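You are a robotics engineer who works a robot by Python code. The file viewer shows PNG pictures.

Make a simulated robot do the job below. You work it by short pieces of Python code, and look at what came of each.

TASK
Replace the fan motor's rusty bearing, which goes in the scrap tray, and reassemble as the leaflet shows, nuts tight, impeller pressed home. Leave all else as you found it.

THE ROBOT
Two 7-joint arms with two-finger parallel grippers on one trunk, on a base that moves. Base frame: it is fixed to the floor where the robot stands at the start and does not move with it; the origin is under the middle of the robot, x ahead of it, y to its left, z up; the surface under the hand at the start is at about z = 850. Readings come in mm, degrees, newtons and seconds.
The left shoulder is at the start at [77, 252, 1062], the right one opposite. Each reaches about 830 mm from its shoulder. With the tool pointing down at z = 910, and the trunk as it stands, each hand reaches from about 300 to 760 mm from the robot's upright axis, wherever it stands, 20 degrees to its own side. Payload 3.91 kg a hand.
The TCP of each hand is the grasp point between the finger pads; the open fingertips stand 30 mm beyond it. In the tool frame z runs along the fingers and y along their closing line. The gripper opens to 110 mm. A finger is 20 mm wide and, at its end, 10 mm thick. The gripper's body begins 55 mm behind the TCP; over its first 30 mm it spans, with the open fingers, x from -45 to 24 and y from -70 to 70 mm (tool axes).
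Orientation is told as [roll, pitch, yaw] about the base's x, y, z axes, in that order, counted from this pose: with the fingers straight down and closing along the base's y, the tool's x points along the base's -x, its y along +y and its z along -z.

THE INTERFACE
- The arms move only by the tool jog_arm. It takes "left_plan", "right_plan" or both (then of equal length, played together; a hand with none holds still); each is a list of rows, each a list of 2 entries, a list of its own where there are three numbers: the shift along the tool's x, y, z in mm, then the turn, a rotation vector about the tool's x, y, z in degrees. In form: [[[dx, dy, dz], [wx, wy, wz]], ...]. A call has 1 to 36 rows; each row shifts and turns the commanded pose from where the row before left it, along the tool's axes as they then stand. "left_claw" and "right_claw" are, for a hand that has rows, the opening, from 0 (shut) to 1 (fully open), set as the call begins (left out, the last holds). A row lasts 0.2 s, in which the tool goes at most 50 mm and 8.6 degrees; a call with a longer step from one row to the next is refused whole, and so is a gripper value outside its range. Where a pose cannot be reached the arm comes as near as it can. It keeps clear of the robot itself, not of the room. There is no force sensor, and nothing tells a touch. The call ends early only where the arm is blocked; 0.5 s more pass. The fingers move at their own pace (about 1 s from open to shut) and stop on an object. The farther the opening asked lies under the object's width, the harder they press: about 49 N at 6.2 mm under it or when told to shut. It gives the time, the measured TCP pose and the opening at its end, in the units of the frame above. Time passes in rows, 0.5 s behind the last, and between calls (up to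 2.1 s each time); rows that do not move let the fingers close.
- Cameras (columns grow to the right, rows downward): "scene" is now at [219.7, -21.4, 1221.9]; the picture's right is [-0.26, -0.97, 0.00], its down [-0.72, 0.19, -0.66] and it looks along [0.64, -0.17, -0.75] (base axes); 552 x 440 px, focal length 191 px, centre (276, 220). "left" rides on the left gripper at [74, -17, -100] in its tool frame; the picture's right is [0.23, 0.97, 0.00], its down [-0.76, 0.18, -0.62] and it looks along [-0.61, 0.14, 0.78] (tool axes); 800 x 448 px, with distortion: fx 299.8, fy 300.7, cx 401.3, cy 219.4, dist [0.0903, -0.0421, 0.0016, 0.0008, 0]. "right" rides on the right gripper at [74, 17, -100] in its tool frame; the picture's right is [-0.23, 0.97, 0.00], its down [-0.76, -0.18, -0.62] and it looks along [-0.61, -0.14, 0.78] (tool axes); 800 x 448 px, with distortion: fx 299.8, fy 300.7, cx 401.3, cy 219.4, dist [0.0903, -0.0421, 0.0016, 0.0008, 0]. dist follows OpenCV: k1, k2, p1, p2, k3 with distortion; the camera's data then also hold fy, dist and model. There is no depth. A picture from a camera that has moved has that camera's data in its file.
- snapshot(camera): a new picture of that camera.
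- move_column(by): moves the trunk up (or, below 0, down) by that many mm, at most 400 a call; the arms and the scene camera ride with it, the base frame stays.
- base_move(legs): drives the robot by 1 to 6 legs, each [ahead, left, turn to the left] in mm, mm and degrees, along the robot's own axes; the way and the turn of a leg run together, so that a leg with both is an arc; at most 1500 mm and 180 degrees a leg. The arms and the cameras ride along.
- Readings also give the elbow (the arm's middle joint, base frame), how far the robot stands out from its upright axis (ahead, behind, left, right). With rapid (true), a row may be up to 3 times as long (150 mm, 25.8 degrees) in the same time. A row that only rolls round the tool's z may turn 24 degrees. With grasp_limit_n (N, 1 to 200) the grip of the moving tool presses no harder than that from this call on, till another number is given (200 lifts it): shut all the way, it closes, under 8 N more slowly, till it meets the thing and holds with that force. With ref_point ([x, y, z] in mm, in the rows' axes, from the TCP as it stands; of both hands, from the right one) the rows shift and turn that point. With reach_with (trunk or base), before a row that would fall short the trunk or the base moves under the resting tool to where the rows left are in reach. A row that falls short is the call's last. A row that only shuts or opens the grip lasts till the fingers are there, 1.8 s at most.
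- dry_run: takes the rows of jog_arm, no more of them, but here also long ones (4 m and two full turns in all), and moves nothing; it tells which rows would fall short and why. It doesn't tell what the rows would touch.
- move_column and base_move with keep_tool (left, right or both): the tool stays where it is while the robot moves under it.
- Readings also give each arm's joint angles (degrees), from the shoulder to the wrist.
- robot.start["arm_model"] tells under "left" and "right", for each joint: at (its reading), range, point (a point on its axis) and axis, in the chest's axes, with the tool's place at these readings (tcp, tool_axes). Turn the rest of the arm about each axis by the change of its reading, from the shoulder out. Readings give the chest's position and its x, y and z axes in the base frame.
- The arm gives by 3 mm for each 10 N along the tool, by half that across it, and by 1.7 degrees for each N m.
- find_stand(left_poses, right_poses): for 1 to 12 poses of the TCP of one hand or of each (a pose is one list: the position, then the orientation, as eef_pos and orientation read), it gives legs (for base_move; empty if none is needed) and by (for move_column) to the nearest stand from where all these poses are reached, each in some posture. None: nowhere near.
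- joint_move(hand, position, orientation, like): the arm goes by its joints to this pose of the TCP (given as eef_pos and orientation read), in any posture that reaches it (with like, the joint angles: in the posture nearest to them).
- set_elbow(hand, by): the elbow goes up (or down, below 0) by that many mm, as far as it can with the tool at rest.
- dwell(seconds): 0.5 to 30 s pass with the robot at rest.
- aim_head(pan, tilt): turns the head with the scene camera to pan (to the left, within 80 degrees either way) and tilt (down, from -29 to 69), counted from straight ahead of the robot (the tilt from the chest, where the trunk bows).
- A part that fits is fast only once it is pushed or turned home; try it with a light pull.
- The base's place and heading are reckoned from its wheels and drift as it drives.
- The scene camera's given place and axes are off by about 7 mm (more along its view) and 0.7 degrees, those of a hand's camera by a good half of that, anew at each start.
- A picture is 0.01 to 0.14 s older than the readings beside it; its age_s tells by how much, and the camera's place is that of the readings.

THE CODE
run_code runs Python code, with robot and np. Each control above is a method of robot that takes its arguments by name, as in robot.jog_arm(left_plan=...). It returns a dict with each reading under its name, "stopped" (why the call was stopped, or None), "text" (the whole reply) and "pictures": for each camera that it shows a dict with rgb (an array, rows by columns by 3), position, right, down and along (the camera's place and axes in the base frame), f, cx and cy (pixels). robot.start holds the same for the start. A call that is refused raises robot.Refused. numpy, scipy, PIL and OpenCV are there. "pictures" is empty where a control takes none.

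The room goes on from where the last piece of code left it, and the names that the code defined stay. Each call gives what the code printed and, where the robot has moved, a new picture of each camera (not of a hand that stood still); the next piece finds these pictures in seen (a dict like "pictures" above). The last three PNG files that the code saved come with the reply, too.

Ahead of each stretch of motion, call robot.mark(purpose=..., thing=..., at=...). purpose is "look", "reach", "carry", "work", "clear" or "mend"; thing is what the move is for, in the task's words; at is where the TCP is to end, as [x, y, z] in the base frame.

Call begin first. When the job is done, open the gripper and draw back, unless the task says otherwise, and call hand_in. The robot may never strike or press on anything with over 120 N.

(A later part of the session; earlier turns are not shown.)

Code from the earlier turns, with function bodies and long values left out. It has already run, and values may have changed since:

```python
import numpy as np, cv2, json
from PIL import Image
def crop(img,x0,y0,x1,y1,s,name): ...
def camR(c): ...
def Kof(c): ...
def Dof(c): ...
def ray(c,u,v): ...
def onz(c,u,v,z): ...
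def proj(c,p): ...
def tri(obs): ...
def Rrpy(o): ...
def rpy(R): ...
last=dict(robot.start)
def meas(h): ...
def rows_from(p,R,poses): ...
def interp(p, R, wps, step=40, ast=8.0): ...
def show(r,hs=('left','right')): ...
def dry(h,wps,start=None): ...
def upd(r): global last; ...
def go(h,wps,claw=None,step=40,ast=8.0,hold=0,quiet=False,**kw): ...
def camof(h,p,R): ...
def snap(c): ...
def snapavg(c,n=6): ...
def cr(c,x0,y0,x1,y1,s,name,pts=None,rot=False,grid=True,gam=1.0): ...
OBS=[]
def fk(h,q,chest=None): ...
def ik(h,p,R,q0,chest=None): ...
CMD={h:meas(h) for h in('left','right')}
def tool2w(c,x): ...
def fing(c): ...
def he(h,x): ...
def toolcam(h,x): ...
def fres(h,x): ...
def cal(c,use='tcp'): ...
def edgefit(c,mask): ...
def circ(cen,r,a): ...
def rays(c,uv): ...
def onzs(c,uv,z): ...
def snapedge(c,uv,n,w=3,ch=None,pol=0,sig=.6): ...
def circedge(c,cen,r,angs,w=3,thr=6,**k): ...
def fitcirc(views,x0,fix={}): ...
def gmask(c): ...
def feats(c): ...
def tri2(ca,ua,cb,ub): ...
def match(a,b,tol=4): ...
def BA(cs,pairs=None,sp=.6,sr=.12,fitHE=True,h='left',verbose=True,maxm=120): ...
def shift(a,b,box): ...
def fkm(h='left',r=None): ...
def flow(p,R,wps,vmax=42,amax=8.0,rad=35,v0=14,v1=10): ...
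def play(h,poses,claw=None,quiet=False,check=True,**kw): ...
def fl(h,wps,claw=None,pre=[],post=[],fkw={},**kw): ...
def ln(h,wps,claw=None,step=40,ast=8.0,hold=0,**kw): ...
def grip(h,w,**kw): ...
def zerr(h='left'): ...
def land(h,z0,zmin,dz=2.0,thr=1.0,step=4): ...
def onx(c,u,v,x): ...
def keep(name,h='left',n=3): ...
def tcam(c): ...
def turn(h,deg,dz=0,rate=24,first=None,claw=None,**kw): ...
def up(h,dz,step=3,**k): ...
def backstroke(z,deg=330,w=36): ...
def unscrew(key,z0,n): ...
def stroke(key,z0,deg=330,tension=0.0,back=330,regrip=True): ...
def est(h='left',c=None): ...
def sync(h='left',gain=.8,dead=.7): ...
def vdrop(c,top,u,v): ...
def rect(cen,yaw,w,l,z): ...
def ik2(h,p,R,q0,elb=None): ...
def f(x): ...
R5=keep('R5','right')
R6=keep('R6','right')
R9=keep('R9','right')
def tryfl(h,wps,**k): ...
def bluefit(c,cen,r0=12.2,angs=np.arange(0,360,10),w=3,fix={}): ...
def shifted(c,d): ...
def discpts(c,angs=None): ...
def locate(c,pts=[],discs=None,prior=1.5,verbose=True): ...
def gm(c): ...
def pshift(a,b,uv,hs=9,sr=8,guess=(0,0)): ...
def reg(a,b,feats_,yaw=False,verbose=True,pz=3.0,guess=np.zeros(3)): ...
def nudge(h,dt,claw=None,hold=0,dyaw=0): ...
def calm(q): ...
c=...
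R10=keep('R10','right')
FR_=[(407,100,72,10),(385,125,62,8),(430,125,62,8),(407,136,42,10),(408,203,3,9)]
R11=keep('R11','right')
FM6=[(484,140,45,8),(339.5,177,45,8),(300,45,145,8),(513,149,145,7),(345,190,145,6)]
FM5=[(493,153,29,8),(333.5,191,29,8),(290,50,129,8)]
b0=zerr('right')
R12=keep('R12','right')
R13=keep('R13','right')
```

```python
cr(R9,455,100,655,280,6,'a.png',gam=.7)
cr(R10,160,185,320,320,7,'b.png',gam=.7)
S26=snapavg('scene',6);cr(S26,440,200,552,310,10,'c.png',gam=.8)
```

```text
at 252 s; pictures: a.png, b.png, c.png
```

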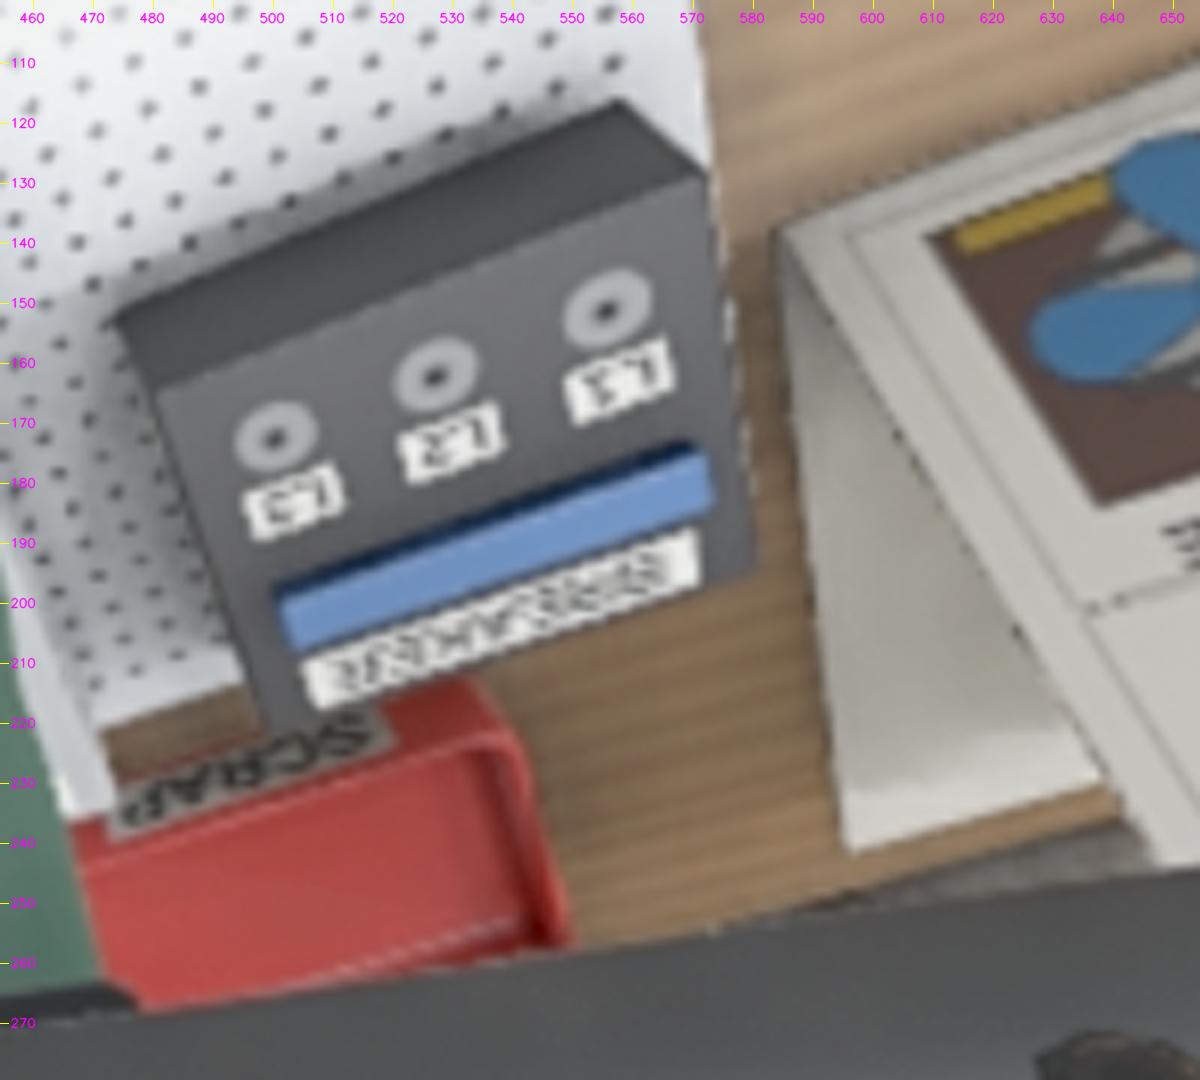

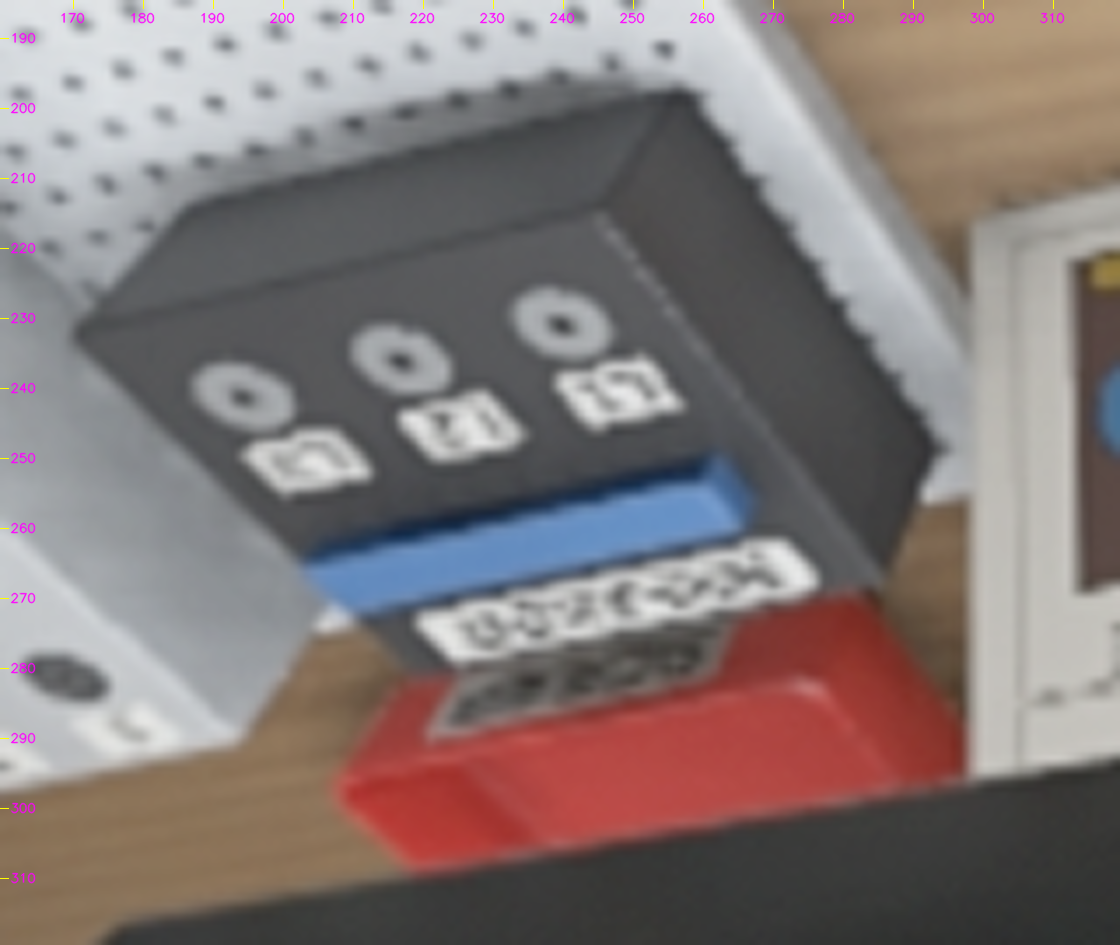

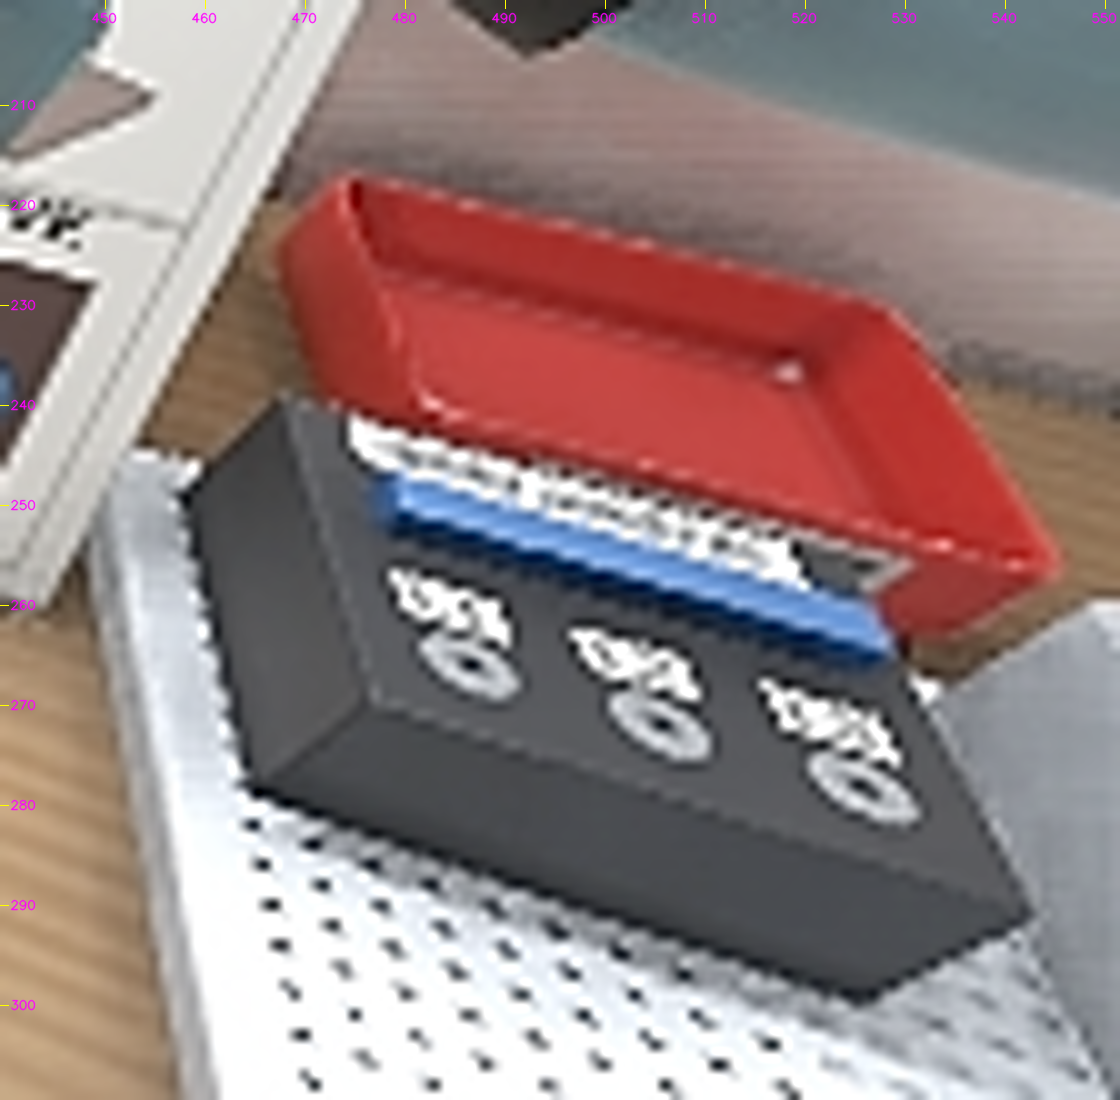

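```python
c9,c10=cal(R9),cal(R10)
obs={}
for n,a,b,s_ in[('sockA',(555.5,151.3),(240,231),(486.7,266)),('sockB',(527.2,162.2),(217.2,236),(505.5,272.2)),('sockC',(500.5,172.5),(194.5,241.2),(526,278.3)),('boxFL',(572,128.7),(245,214.5),(477,270)),('boxBL',(580.5,195),(286,268),(468,239)),('boxfootFL',(557.7,116),(257.5,197),(464,278.3)),('lever',(573.5,183),(264,260),(480,247)),('trayFL',(540,222.5),(276,282),(482,239.5))]:
    X,e=tri([(c9,*a),(c10,*b)]);obs[n]=X;print(n,X.round(0),e,'scene err',(proj(S26,X)-s_).round(1))
zr=obs['trayFL'][2]
sh=np.array([482,239.5])-proj(S26,obs['trayFL'])
for n,uv in dict(BL=(474.5,217.3),BR=(528,229.7),FR=(545.3,256)).items(): print(n,onz(S26,*(np.array(uv)-sh),zr).round(0))
print('FR by R10',onz(c10,208,298.5,zr),'BL by R9',onz(c9,549,256,zr))
X,e=tri([(c10,194,290.5),(S26,*(np.array([549,259.5])-sh))]);print('grey box back-left top',X,e)
print('leaflet foot',onz(c9,584,137,850),onz(c9,595.5,241.5,850))
print('rusty',onz(cal(R13),176,25,862),onz(cal(R12),183,27,862))
cr(R13,135,0,225,70,10,'a.png')
```

```text
sockA [ 634. -348.  900.] [array([-0.1, -0.2]), array([0. , 0.2])] scene err [ 2.3 -0.7]
sockB [ 635. -378.  901.] [array([-0.1, -0.3]), array([0.1, 0.3])] scene err [ 2.6 -1. ]
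sockC [ 636. -407.  902.] [array([-0.1, -0.3]), array([0.1, 0.3])] scene err [ 2.5 -1. ]
boxFL [ 614. -330.  899.] [array([-0.2, -0.7]), array([0.2, 0.6])] scene err [ 2.5 -1. ]
boxBL [ 707. -326.  899.] [array([-0., -0.]), array([0., 0.])] scene err [2. 0.]
boxfootFL [ 614. -330.  863.] [array([-0.1, -0.2]), array([0.1, 0.2])] scene err [3.4 0.3]
lever [ 676. -336.  910.] [array([-0., -0.]), array([0., 0.])] scene err [ 1.6 -0.7]
trayFL [ 752. -371.  878.] [array([-0.2, -0.5]), array([0.1, 0.5])] scene err [2.  0.2]
BL [ 848. -370.  878.]
BR [ 856. -482.  878.]
FR [ 760. -487.  878.]
FR by R10 [ 761.75 -488.53  878.13] BL by R9 [ 826.09 -367.73  878.13]
grey box back-left top [ 713.53 -461.6   903.73] [array([ 0.5, -0.5]), array([ 0.6, -0.2])]
leaflet foot [ 661.27 -299.58  850.  ] [ 852.81 -292.26  850.  ]
rusty [ 440.09 -251.47  862.  ] [ 441.82 -253.49  862.  ]
at 252 s; pictures: a.png
```

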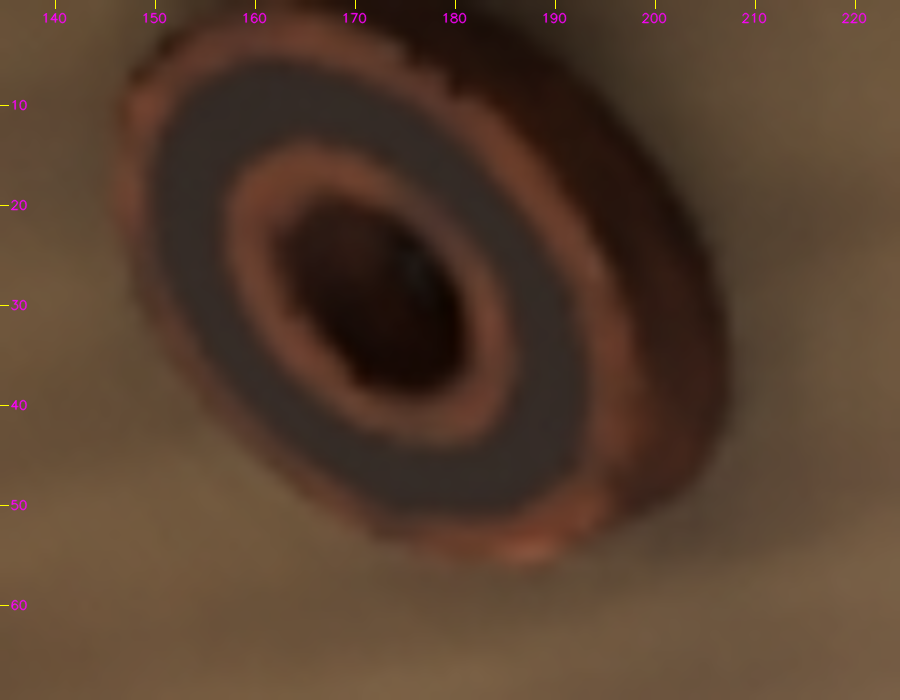

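```python
RB=np.array([442.,-254.5,886.])
for o in(30,35,40):
    print(o,end=' ');dry('right',[([520,-121,1040],[0,0,0]),([460,-240,1020],[0,0,90]),([*RB[:2],960],[0,0,180]),(RB,[0,0,180]),([*RB[:2],960],[0,0,180]),([600,-410,1020],[0,20,180]),([760,-428,960],[0,o,180]),([785,-428,890],[0,o,180])])
robot.mark(purpose="clear",thing="rotor",at=[520.8,-121.3,1040])
up('right',2.5,claw=44,hold=1)
robot.mark(purpose="reach",thing="rusty bearing",at=RB.tolist())
fl('right',[([520.8,-121.3,1040],[0,0,15],12),([460,-240,1030],[0,0,110],40),([*RB[:2],960],[0,0,170],15),([*RB[:2],925],[0,0,180])],fkw=dict(amax=8.4))
R14=keep('R14','right');c=cal(R14)
cr(R14,340,80,480,220,7,'a.png',pts=proj(c,circ([*RB[:2],863],14.5,np.arange(0,360,10))),gam=.8)
```

```text
30 right hand would fall short: row 2, 3, 4, 5, 6, 7, 8 (row 2: joint 6, 7 at its end (1 is at the shoulder); short by 25.0 mm and 17.0 degrees; another posture of the arm reaches the last pose; with reach_with the robot looks for a place from which the rows are in reach)
35 right hand would fall short: row 2, 3, 4, 5, 6, 7, 8 (row 2: joint 6, 7 at its end (1 is at the shoulder); short by 25.0 mm and 17.0 degrees; another posture of the arm reaches the last pose; with reach_with the robot looks for a place from which the rows are in reach)
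40 right hand would fall short: row 2, 3, 4, 5, 6, 7, 8 (row 2: joint 6, 7 at its end (1 is at the shoulder); short by 25.0 mm and 17.0 degrees; another posture of the arm reaches the last pose; with reach_with the robot looks for a place from which the rows are in reach)
t 252.3 right cmd [ 520.8 -121.3  992.5] [0. 0. 0.] err [0.2 0.5 0.8] fk [-0.3 -0.1  0.3] rot [0.1 0.1 0.2] open 43.9 q7 -108.0 
Traceback (most recent call last):
  File "code104", line 8, in <module>
    fl('right',[([520.8,-121.3,1040],[0,0,15],12),([460,-240,1030],[0,0,110],40),([*RB[:2],960],[0,0,170],15),([*RB[:2],925],[0,0,180])],fkw=dict(amax=8.4))
    ~~^^^^^^^^^^^^^^^^^^^^^^^^^^^^^^^^^^^^^^^^^^^^^^^^^^^^^^^^^^^^^^^^^^^^^^^^^^^^^^^^^^^^^^^^^^^^^^^^^^^^^^^^^^^^^^^^^^^^^^^^^^^^^^^^^^^^^^^^^^^^^^^^^^^^^^
  File "code26", line 52, in fl
    return play(h,a,claw,**kw)
  File "code26", line 37, in play
    if 'every row is in reach' not in t: raise RuntimeError('dry run: '+t)
                                         ^^^^^^^^^^^^^^^^^^^^^^^^^^^^^^^^^
RuntimeError: dry run: right hand would fall short: row 10, 11, 12, 13, 14, 15, 16, 17, 18, 19, 20, 21, 22, 23 (row 10: joint 6, 7 at its end (1 is at the shoulder); short by 11.0 mm and 8.0 degrees; another posture of the arm reaches the last pose; with reach_with the robot looks for a place from which the rows are in reach)
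at 252 s; pictures: scene, right
```

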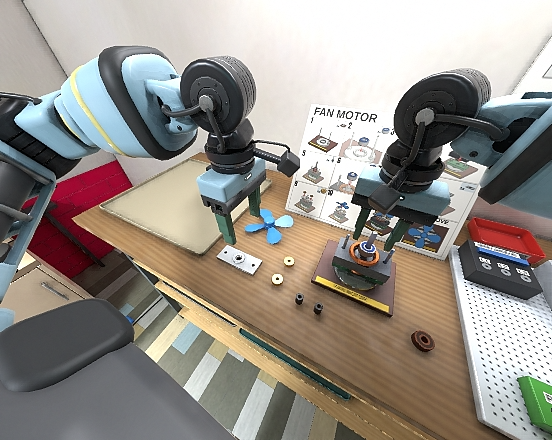

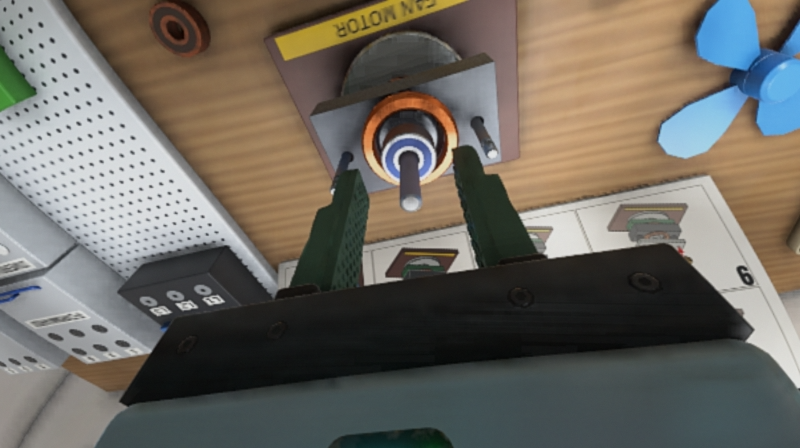

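```python
for o in(30,35,40):
    print(o,end=' ');dry('right',[([520,-121,1040],[0,0,0]),([460,-240,1020],[0,0,-90]),([*RB[:2],960],[0,0,-179]),(RB,[0,0,180]),([*RB[:2],960],[0,0,180]),([600,-410,1020],[0,20,180]),([760,-428,960],[0,o,180]),([785,-428,890],[0,o,180])])
fl('right',[([520.8,-121.3,1040],[0,0,-15],12),([460,-240,1030],[0,0,-110],40),([*RB[:2],960],[0,0,-170],15),([*RB[:2],925],[0,0,180])],fkw=dict(amax=8.4))
R14=keep('R14','right');c=cal(R14)
cr(R14,340,80,480,220,7,'a.png',pts=proj(c,circ([*RB[:2],863],14.5,np.arange(0,360,10))),gam=.8)
```

```text
30 every row is in reach
35 every row is in reach
40 every row is in reach
t 257.5 right cmd [ 442.  -254.5  925. ] [  0.   0. 180.] err [-0.3  1.4  1.2] fk [-0.9  0.5  0.8] rot [ 0.   0.1 -0.1] open 43.9 q7 76.6
at 258 s; pictures: scene, right, a.png
```

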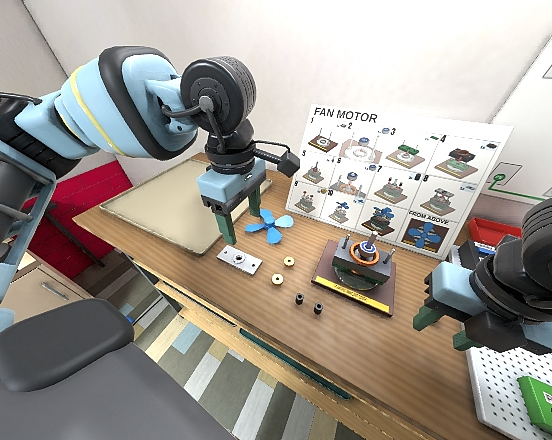

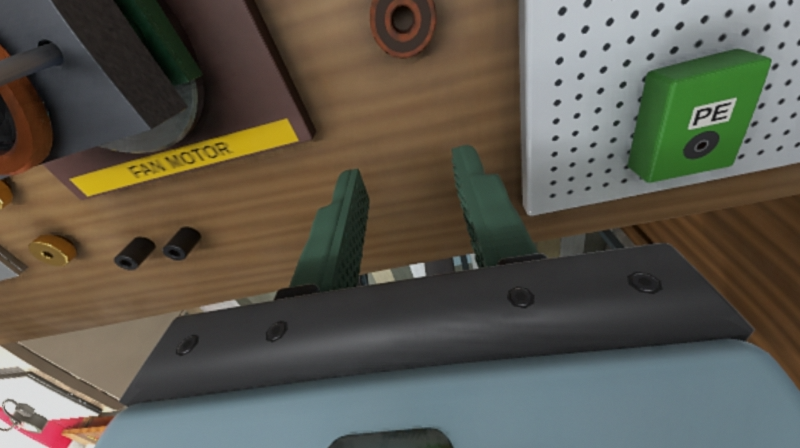

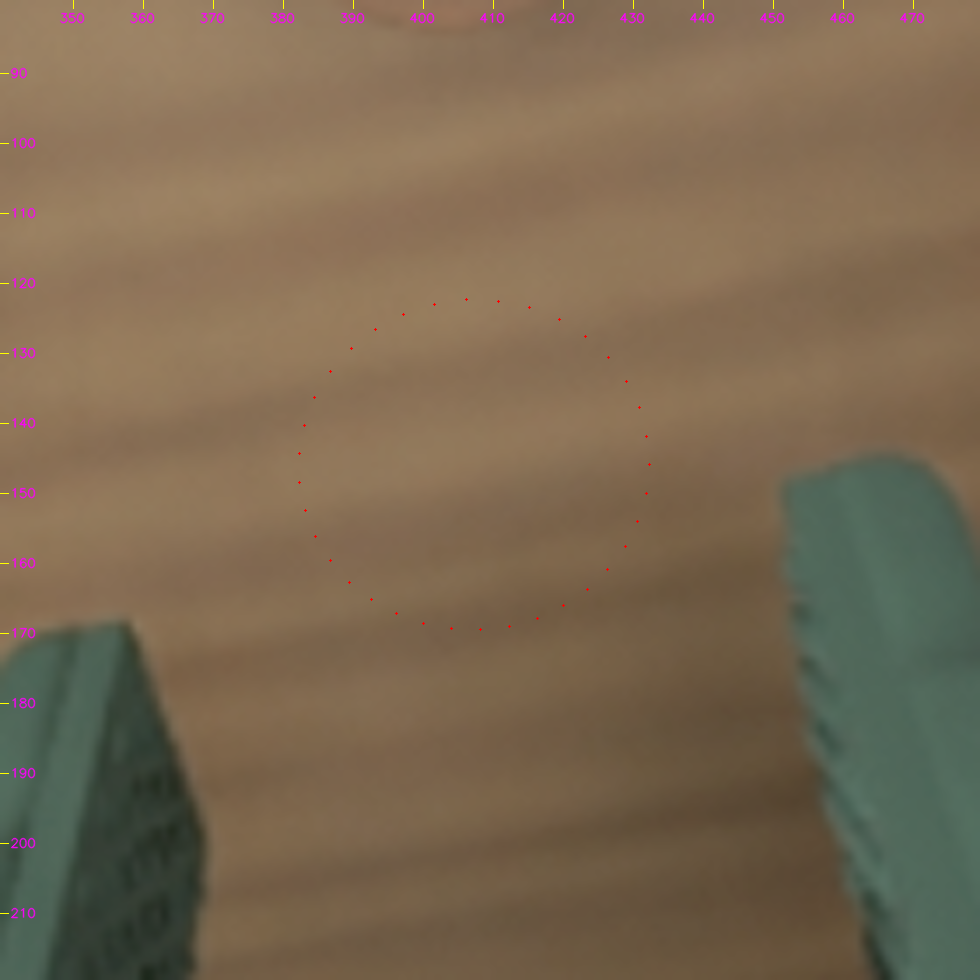

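```python
import inspect
print(meas('right'), CMD['right'][0] if isinstance(CMD['right'],tuple) else CMD['right'])
```

```text
(array([ 441.7, -253.1,  926.2]), array([[ 1., -0., -0.],
       [-0., -1.,  0.],
       [-0.,  0., -1.]])) [ 442.  -254.5  925. ]
at 258 s; pictures: none, as the robot has not moved
```

```python
c=keep('R15','right'); s=snapavg('scene',3)
print(last['text'])
print(onz(cal(c),403,20,863))
Image.fromarray(c['rgb']).save('a.png')
cr(s,276,160,552,440,3,'b.png')
R13=[o for o in OBS if o['name']=='R13'][-1]
Image.fromarray(R13['rgb']).save('c.png'); print(R13['cmd'][0],rpy(R13['cmd'][1]), rpy(c['cmd'][1]))
```

```text
clock: 257.5
left_eef_pos: [426.2, 102.1, 1001.9]
left_orientation: [-0.1, 0.1, 92.6]
left_opening: 72.7
left_joint angles: [139.4, 53.3, -86.5, 120.1, -72.3, 99.5, -18.9]
left_elbow: [288.5, 376.4, 1129.2]
right_eef_pos: [441.7, -253.1, 926.2]
right_orientation: [0.0, -0.1, 179.9]
right_opening: 43.9
right_joint angles: [149.0, 33.2, -111.6, 116.3, -72.1, 75.1, 76.6]
right_elbow: [344.3, -540.0, 1183.8]
right joints allow a turn about the tool's z of: [100.0, -250.0]
trunk travel left (down, up): [-325.0, 190.0]
robot x, y, heading: [4.9, -127.7, 0.2]
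stands out: [542.0, 311.0, 566.0, 483.0]
chest position: [59.9, -128.3, 1073.6]
chest axes: [[0.8462, 0.0009, -0.5329], [-0.0011, 1.0, 0.0], [0.5329, 0.0006, 0.8462]]
head pan, tilt: [30.0, 42.1]
[ 501.01 -265.52  863.  ]
[ 520.8 -121.3  990. ] [0. 0. 0.] [  0.   0. 180.]
at 258 s; pictures: a.png, b.png, c.png
```

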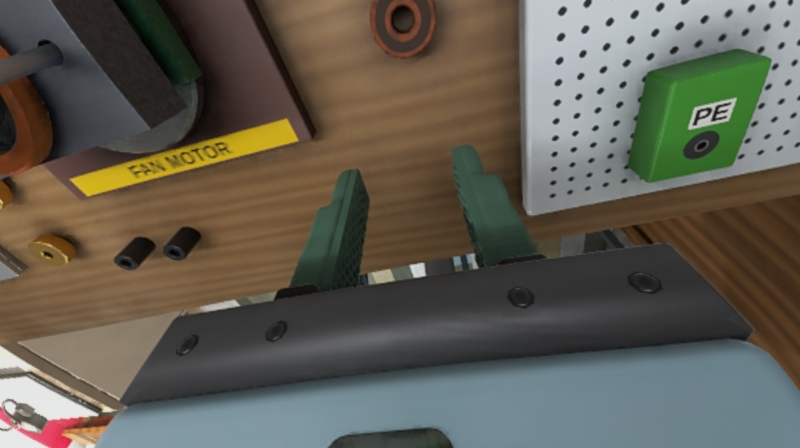

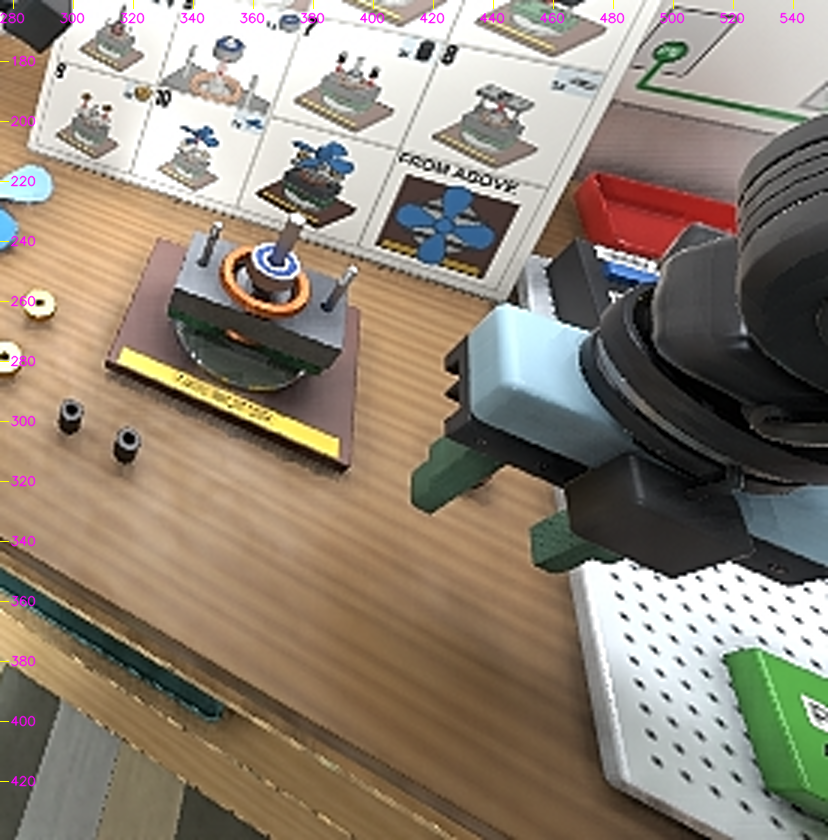

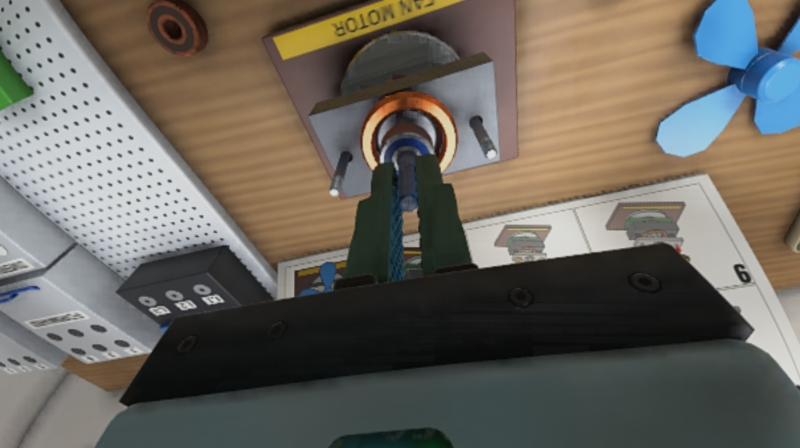

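```python
print('R13 bearing',onz(cal(R13),176,29,863))
cc=cal(c)
print('plate corner',onz(cc,311,137,857), 'spacers',onz(cc,125,260,877),onz(cc,172,250,877))
print('R13 plate corner',onz(cal(R13),263,36,857))
print([o['name'] for o in OBS[-14:]])
R12=[o for o in OBS if o['name']=='R12'][-1]
Image.fromarray(R12['rgb']).save('a.png')
print(proj(s,[[440.7,-255.7,863],[501,-265.5,863]]))
cr(s,400,290,480,360,8,'b.png',pts=proj(s,[[440.7,-255.7,863],[501,-265.5,863]]))
print(onz(s,424,341,863))
```

```text
R13 bearing [ 441.97 -252.28  863.  ]
plate corner [ 457.8  -200.35  857.  ] spacers [409.45 -50.09 877.  ] [410.48 -86.5  877.  ]
R13 plate corner [ 457.18 -203.62  857.  ]
['L92', 'L93', 'L94', 'L95', 'L96', 'L97', 'L98', 'L99', 'R10', 'R11', 'R12', 'R13', 'R14', 'R15']
[[428.2  337.51]
 [433.8  309.49]]
[ 431.02 -249.45  863.  ]
at 258 s; pictures: a.png, b.png
```

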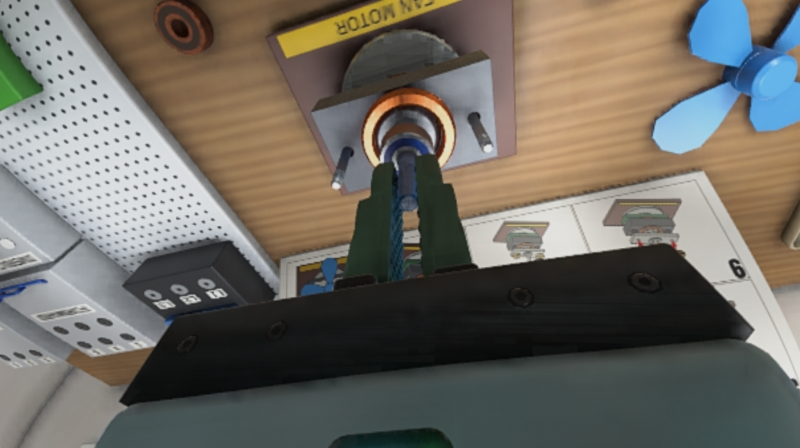

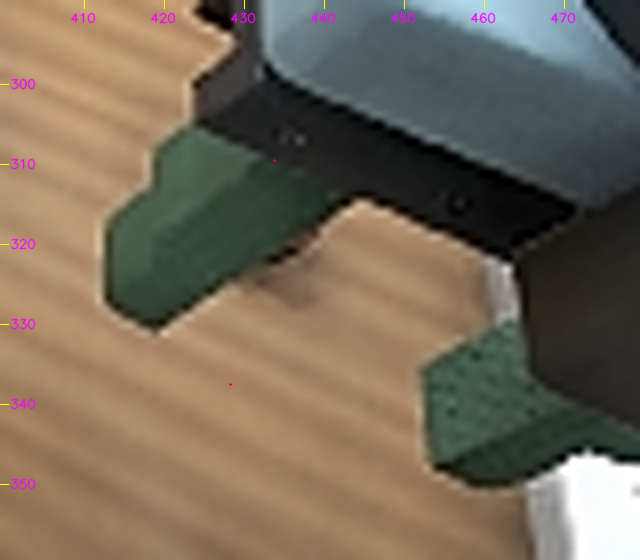

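```python
print('leaflet foot',onz(cal(R13),280,262,850),onz(cal(R13),703,177,850))
print('spacers',onz(cc,123,262,871.7),onz(cc,171,253,871.7))
cr(c,360,0,450,70,8,'b.png',pts=proj(cc,circ([501,-265.5,862],14.2)) if False else None)
robot.mark(purpose='reach',thing='rusty bearing',at=[501,-265.5,886])
fl('right',[([501,-265.5,925],[0,0,180],15),([501,-265.5,903],[0,0,180])],claw=44)
c=keep('R16','right'); Image.fromarray(c['rgb']).save('a.png')
```

```text
leaflet foot [ 662.27 -300.47  850.  ] [645.16 118.16 850.  ]
spacers [404.22 -39.4  871.7 ] [404.32 -77.4  871.7 ]
t 258.9 right cmd [ 501.  -265.5  903. ] [  0.   0. 180.] err [ 1.3 -1.  -0.6] fk [ 1.  -1.  -0.6] rot [0.1 0.  0. ] open 43.9 q7 66.8
at 259 s; pictures: scene, right, b.png, a.png
```

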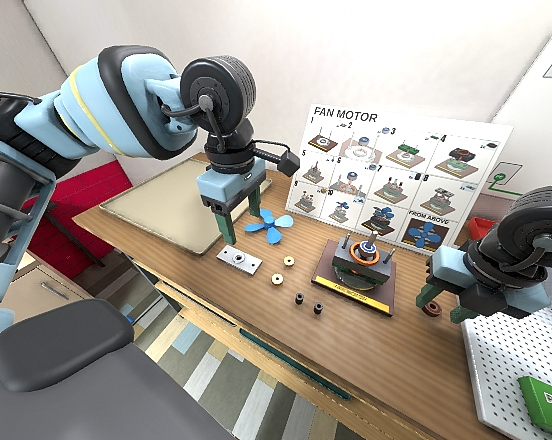

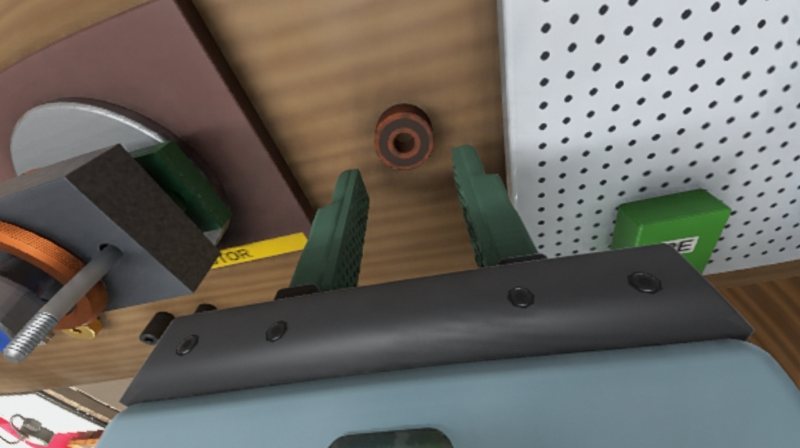

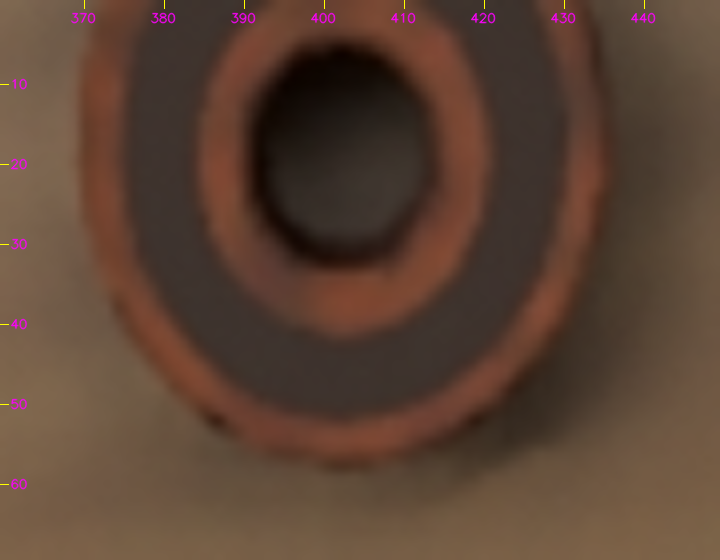

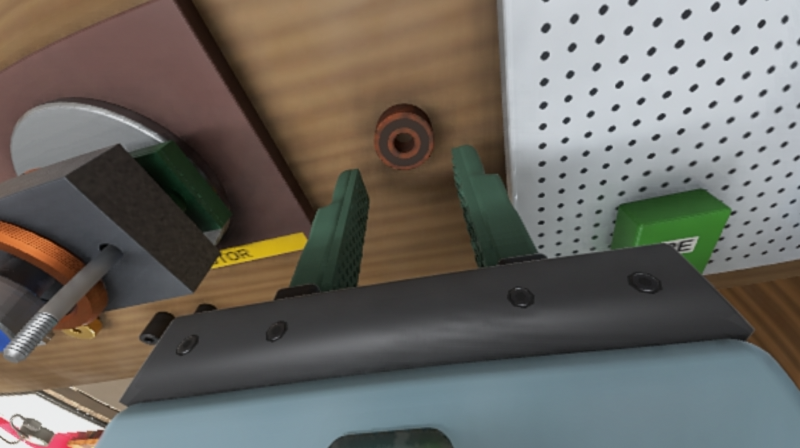

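```python
p=onz(cal(c),403.5,142,862);print(p)
robot.mark(purpose='reach',thing='rusty bearing',at=[p[0],p[1],885])
ln('right',[([p[0],p[1],885],[0,0,180])],step=10,check=False)
grip('right',0,grasp_limit_n=200) if False else grip('right',0)
c=keep('R17','right'); Image.fromarray(c['rgb']).save('a.png')
```

```text
[ 513.76 -266.24  862.  ]
t 259.8 right cmd [ 513.8 -266.2  885. ] [  0.   0. 180.] err [0.9 1.  0.1] fk [ 1.3  0.5 -0.2] rot [0.1 0.1 0.1] open 43.9 q7 65.3 
t 260.6 right cmd [ 513.8 -266.2  885. ] [  0.   0. 180.] err [0.8 1.1 0.1] fk [ 1.   0.6 -0.4] rot [0.1 0.  0. ] open 28.4 q7 65.3 
at 261 s; pictures: scene, right, a.png
```

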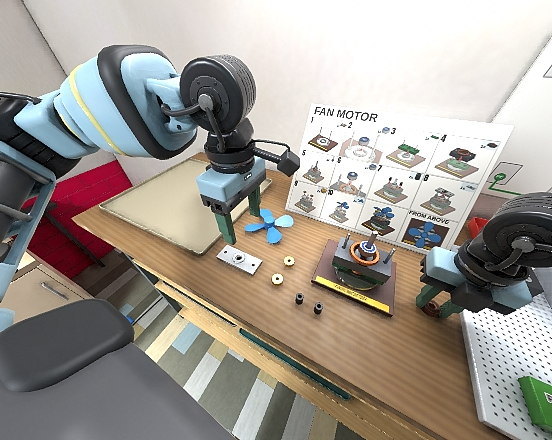

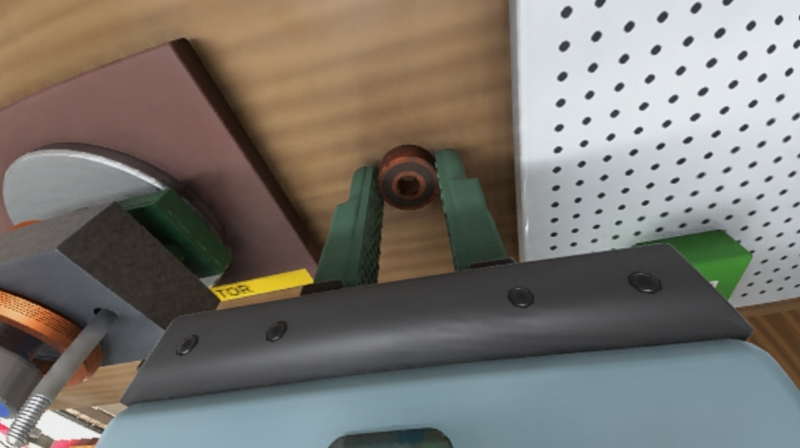

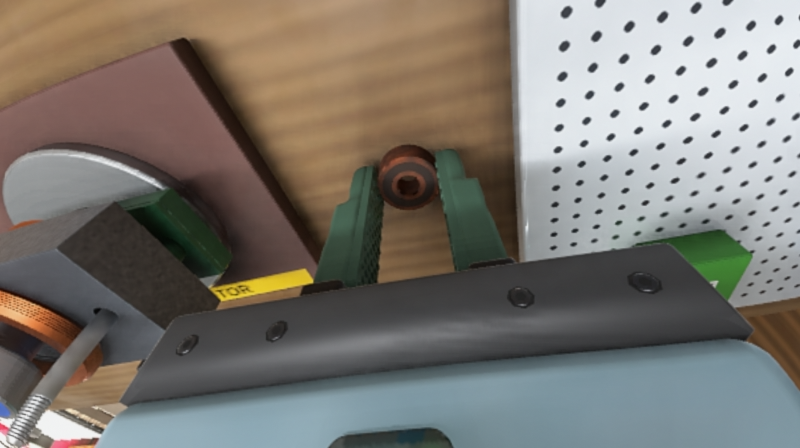

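```python
robot.mark(purpose='carry',thing='rusty bearing',at=[788,-428,892])
fl('right',[([514,-268,970],[0,0,180],30),([600,-410,1015],[0,18,180],60),([765,-428,965],[0,30,180])])
c=keep('R18','right'); Image.fromarray(c['rgb']).save('a.png')
```

```text
t 263.4 right cmd [ 765. -428.  965.] [  0.  30. 180.] err [0.  0.5 0.9] fk [ 0.7 -0.7  1.2] rot [ 0.3 -0.  -0. ] open 28.4 q7 26.0
at 263 s; pictures: scene, right, a.png
```

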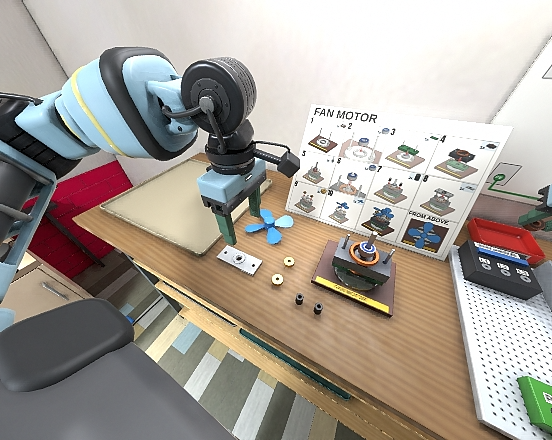

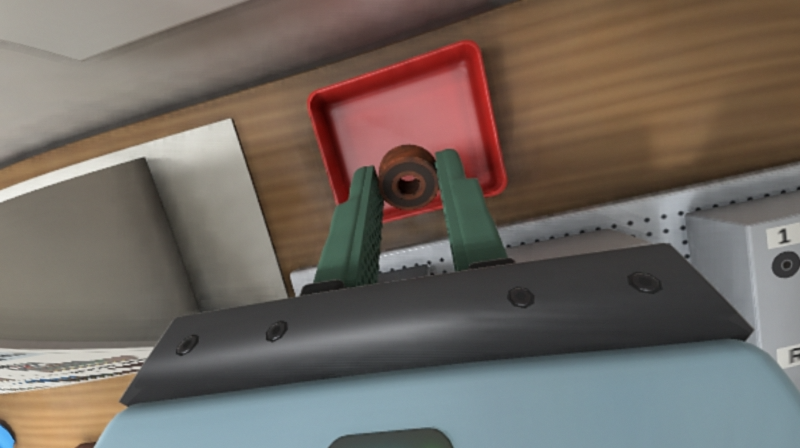

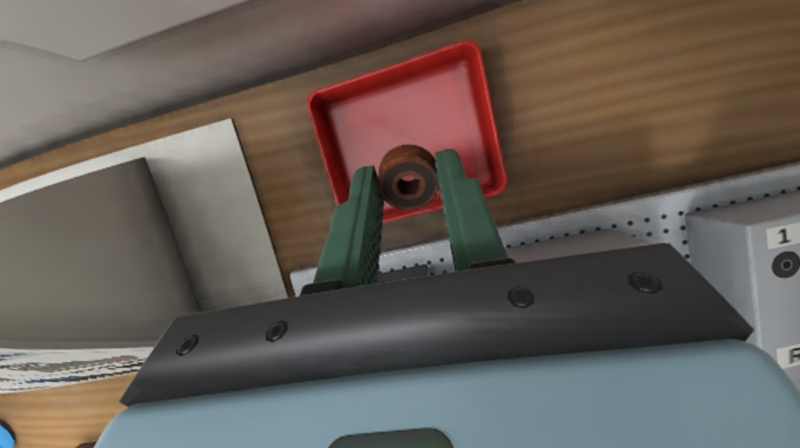

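```python
cc=cal(c)
for u,v in [(308,95),(475,39),(508,192)]: print(onz(cc,u,v,878))
for u,v in [(327,104),(462,59)]: print(onz(cc,u,v,853))
print(onz(cc,615,228,900), onz(cc,688,213,904))
t=tcam(c); print('bearing in tool',onz(t,408,186,23))
dry('right',[([790,-428,935],[0,30,180]),([790,-428,892],[0,30,180])])
```

```text
[ 846.59 -364.76  878.  ]
[ 853.87 -479.21  878.  ]
[ 755.98 -486.39  878.  ]
[ 845.12 -368.61  853.  ]
[ 852.33 -472.97  853.  ]
[ 726.66 -536.33  900.  ] [ 730.02 -570.06  904.  ]
bearing in tool [-1.7  -0.33 23.  ]
every row is in reach
at 263 s; pictures: scene
```

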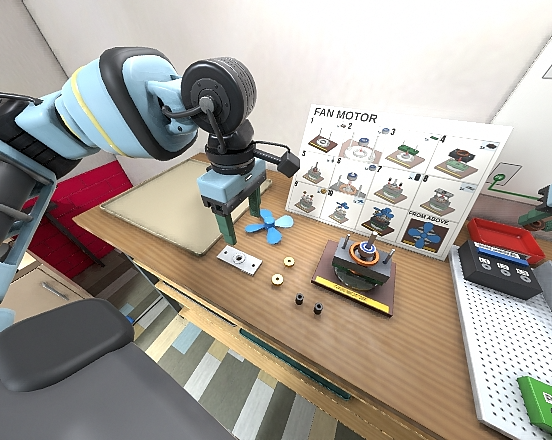

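```python
robot.mark(purpose='carry',thing='rusty bearing',at=[790,-424,891.5])
fl('right',[([790,-424,930],[0,30,180],15),([790,-424,900],[0,30,180])],post=[([790,-424,891.5],[0,30,180],4.5)])
c=keep('R19','right'); Image.fromarray(c['rgb']).save('a.png')
```

```text
t 265.0 right cmd [ 790.  -424.   891.5] [  0.  30. 180.] err [-0.2  1.3 -0.1] fk [1.2 0.2 0.1] rot [ 0.3 -0.  -0.1] open 28.4 q7 20.9
at 265 s; pictures: scene, right, a.png
```

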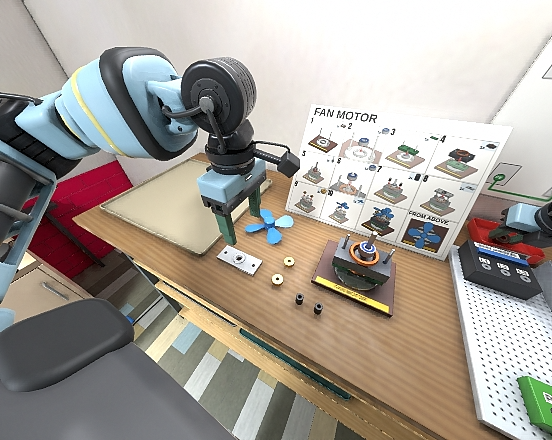

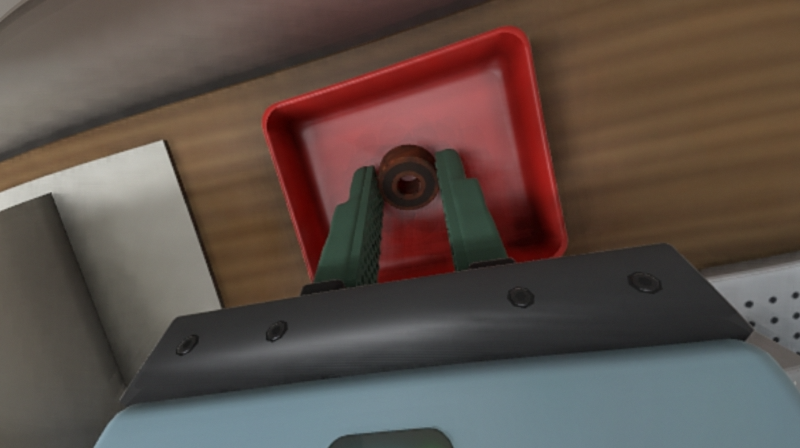

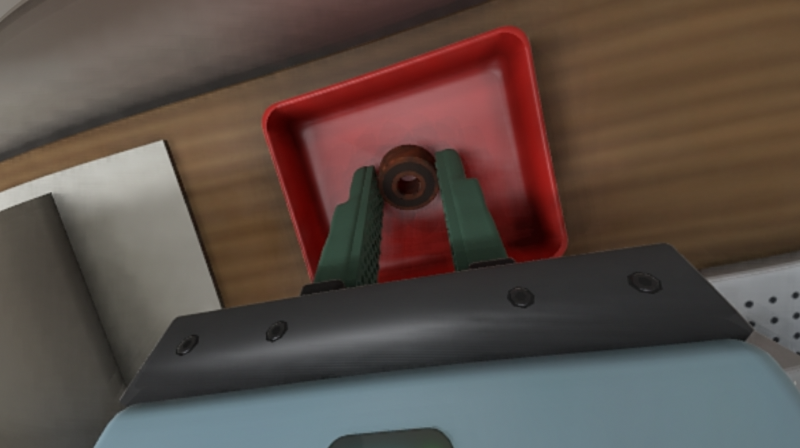

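```python
robot.mark(purpose='clear',thing='rusty bearing',at=[620,-450,1040])
grip('right',44)
c=keep('R20','right'); Image.fromarray(c['rgb']).save('a.png')
fl('right',[([778,-425,960],[0,30,180],30),([620,-450,1040],[0,22,180])])
c=keep('R21','right'); Image.fromarray(c['rgb']).save('b.png')
```

```text
t 265.5 right cmd [ 790.  -424.   891.5] [  0.  30. 180.] err [-0.1  1.2 -0.1] fk [ 1.4 -0.5  0.3] rot [ 0.3 -0.  -0.1] open 44.3 q7 20.9 
t 267.6 right cmd [ 620. -450. 1040.] [  0.  22. 180.] err [ 1.4 -0.3  0. ] fk [ 0.1 -1.   1. ] rot [-0.  -0.1 -0.1] open 44.3 q7 38.1
at 268 s; pictures: scene, right, a.png, b.png
```

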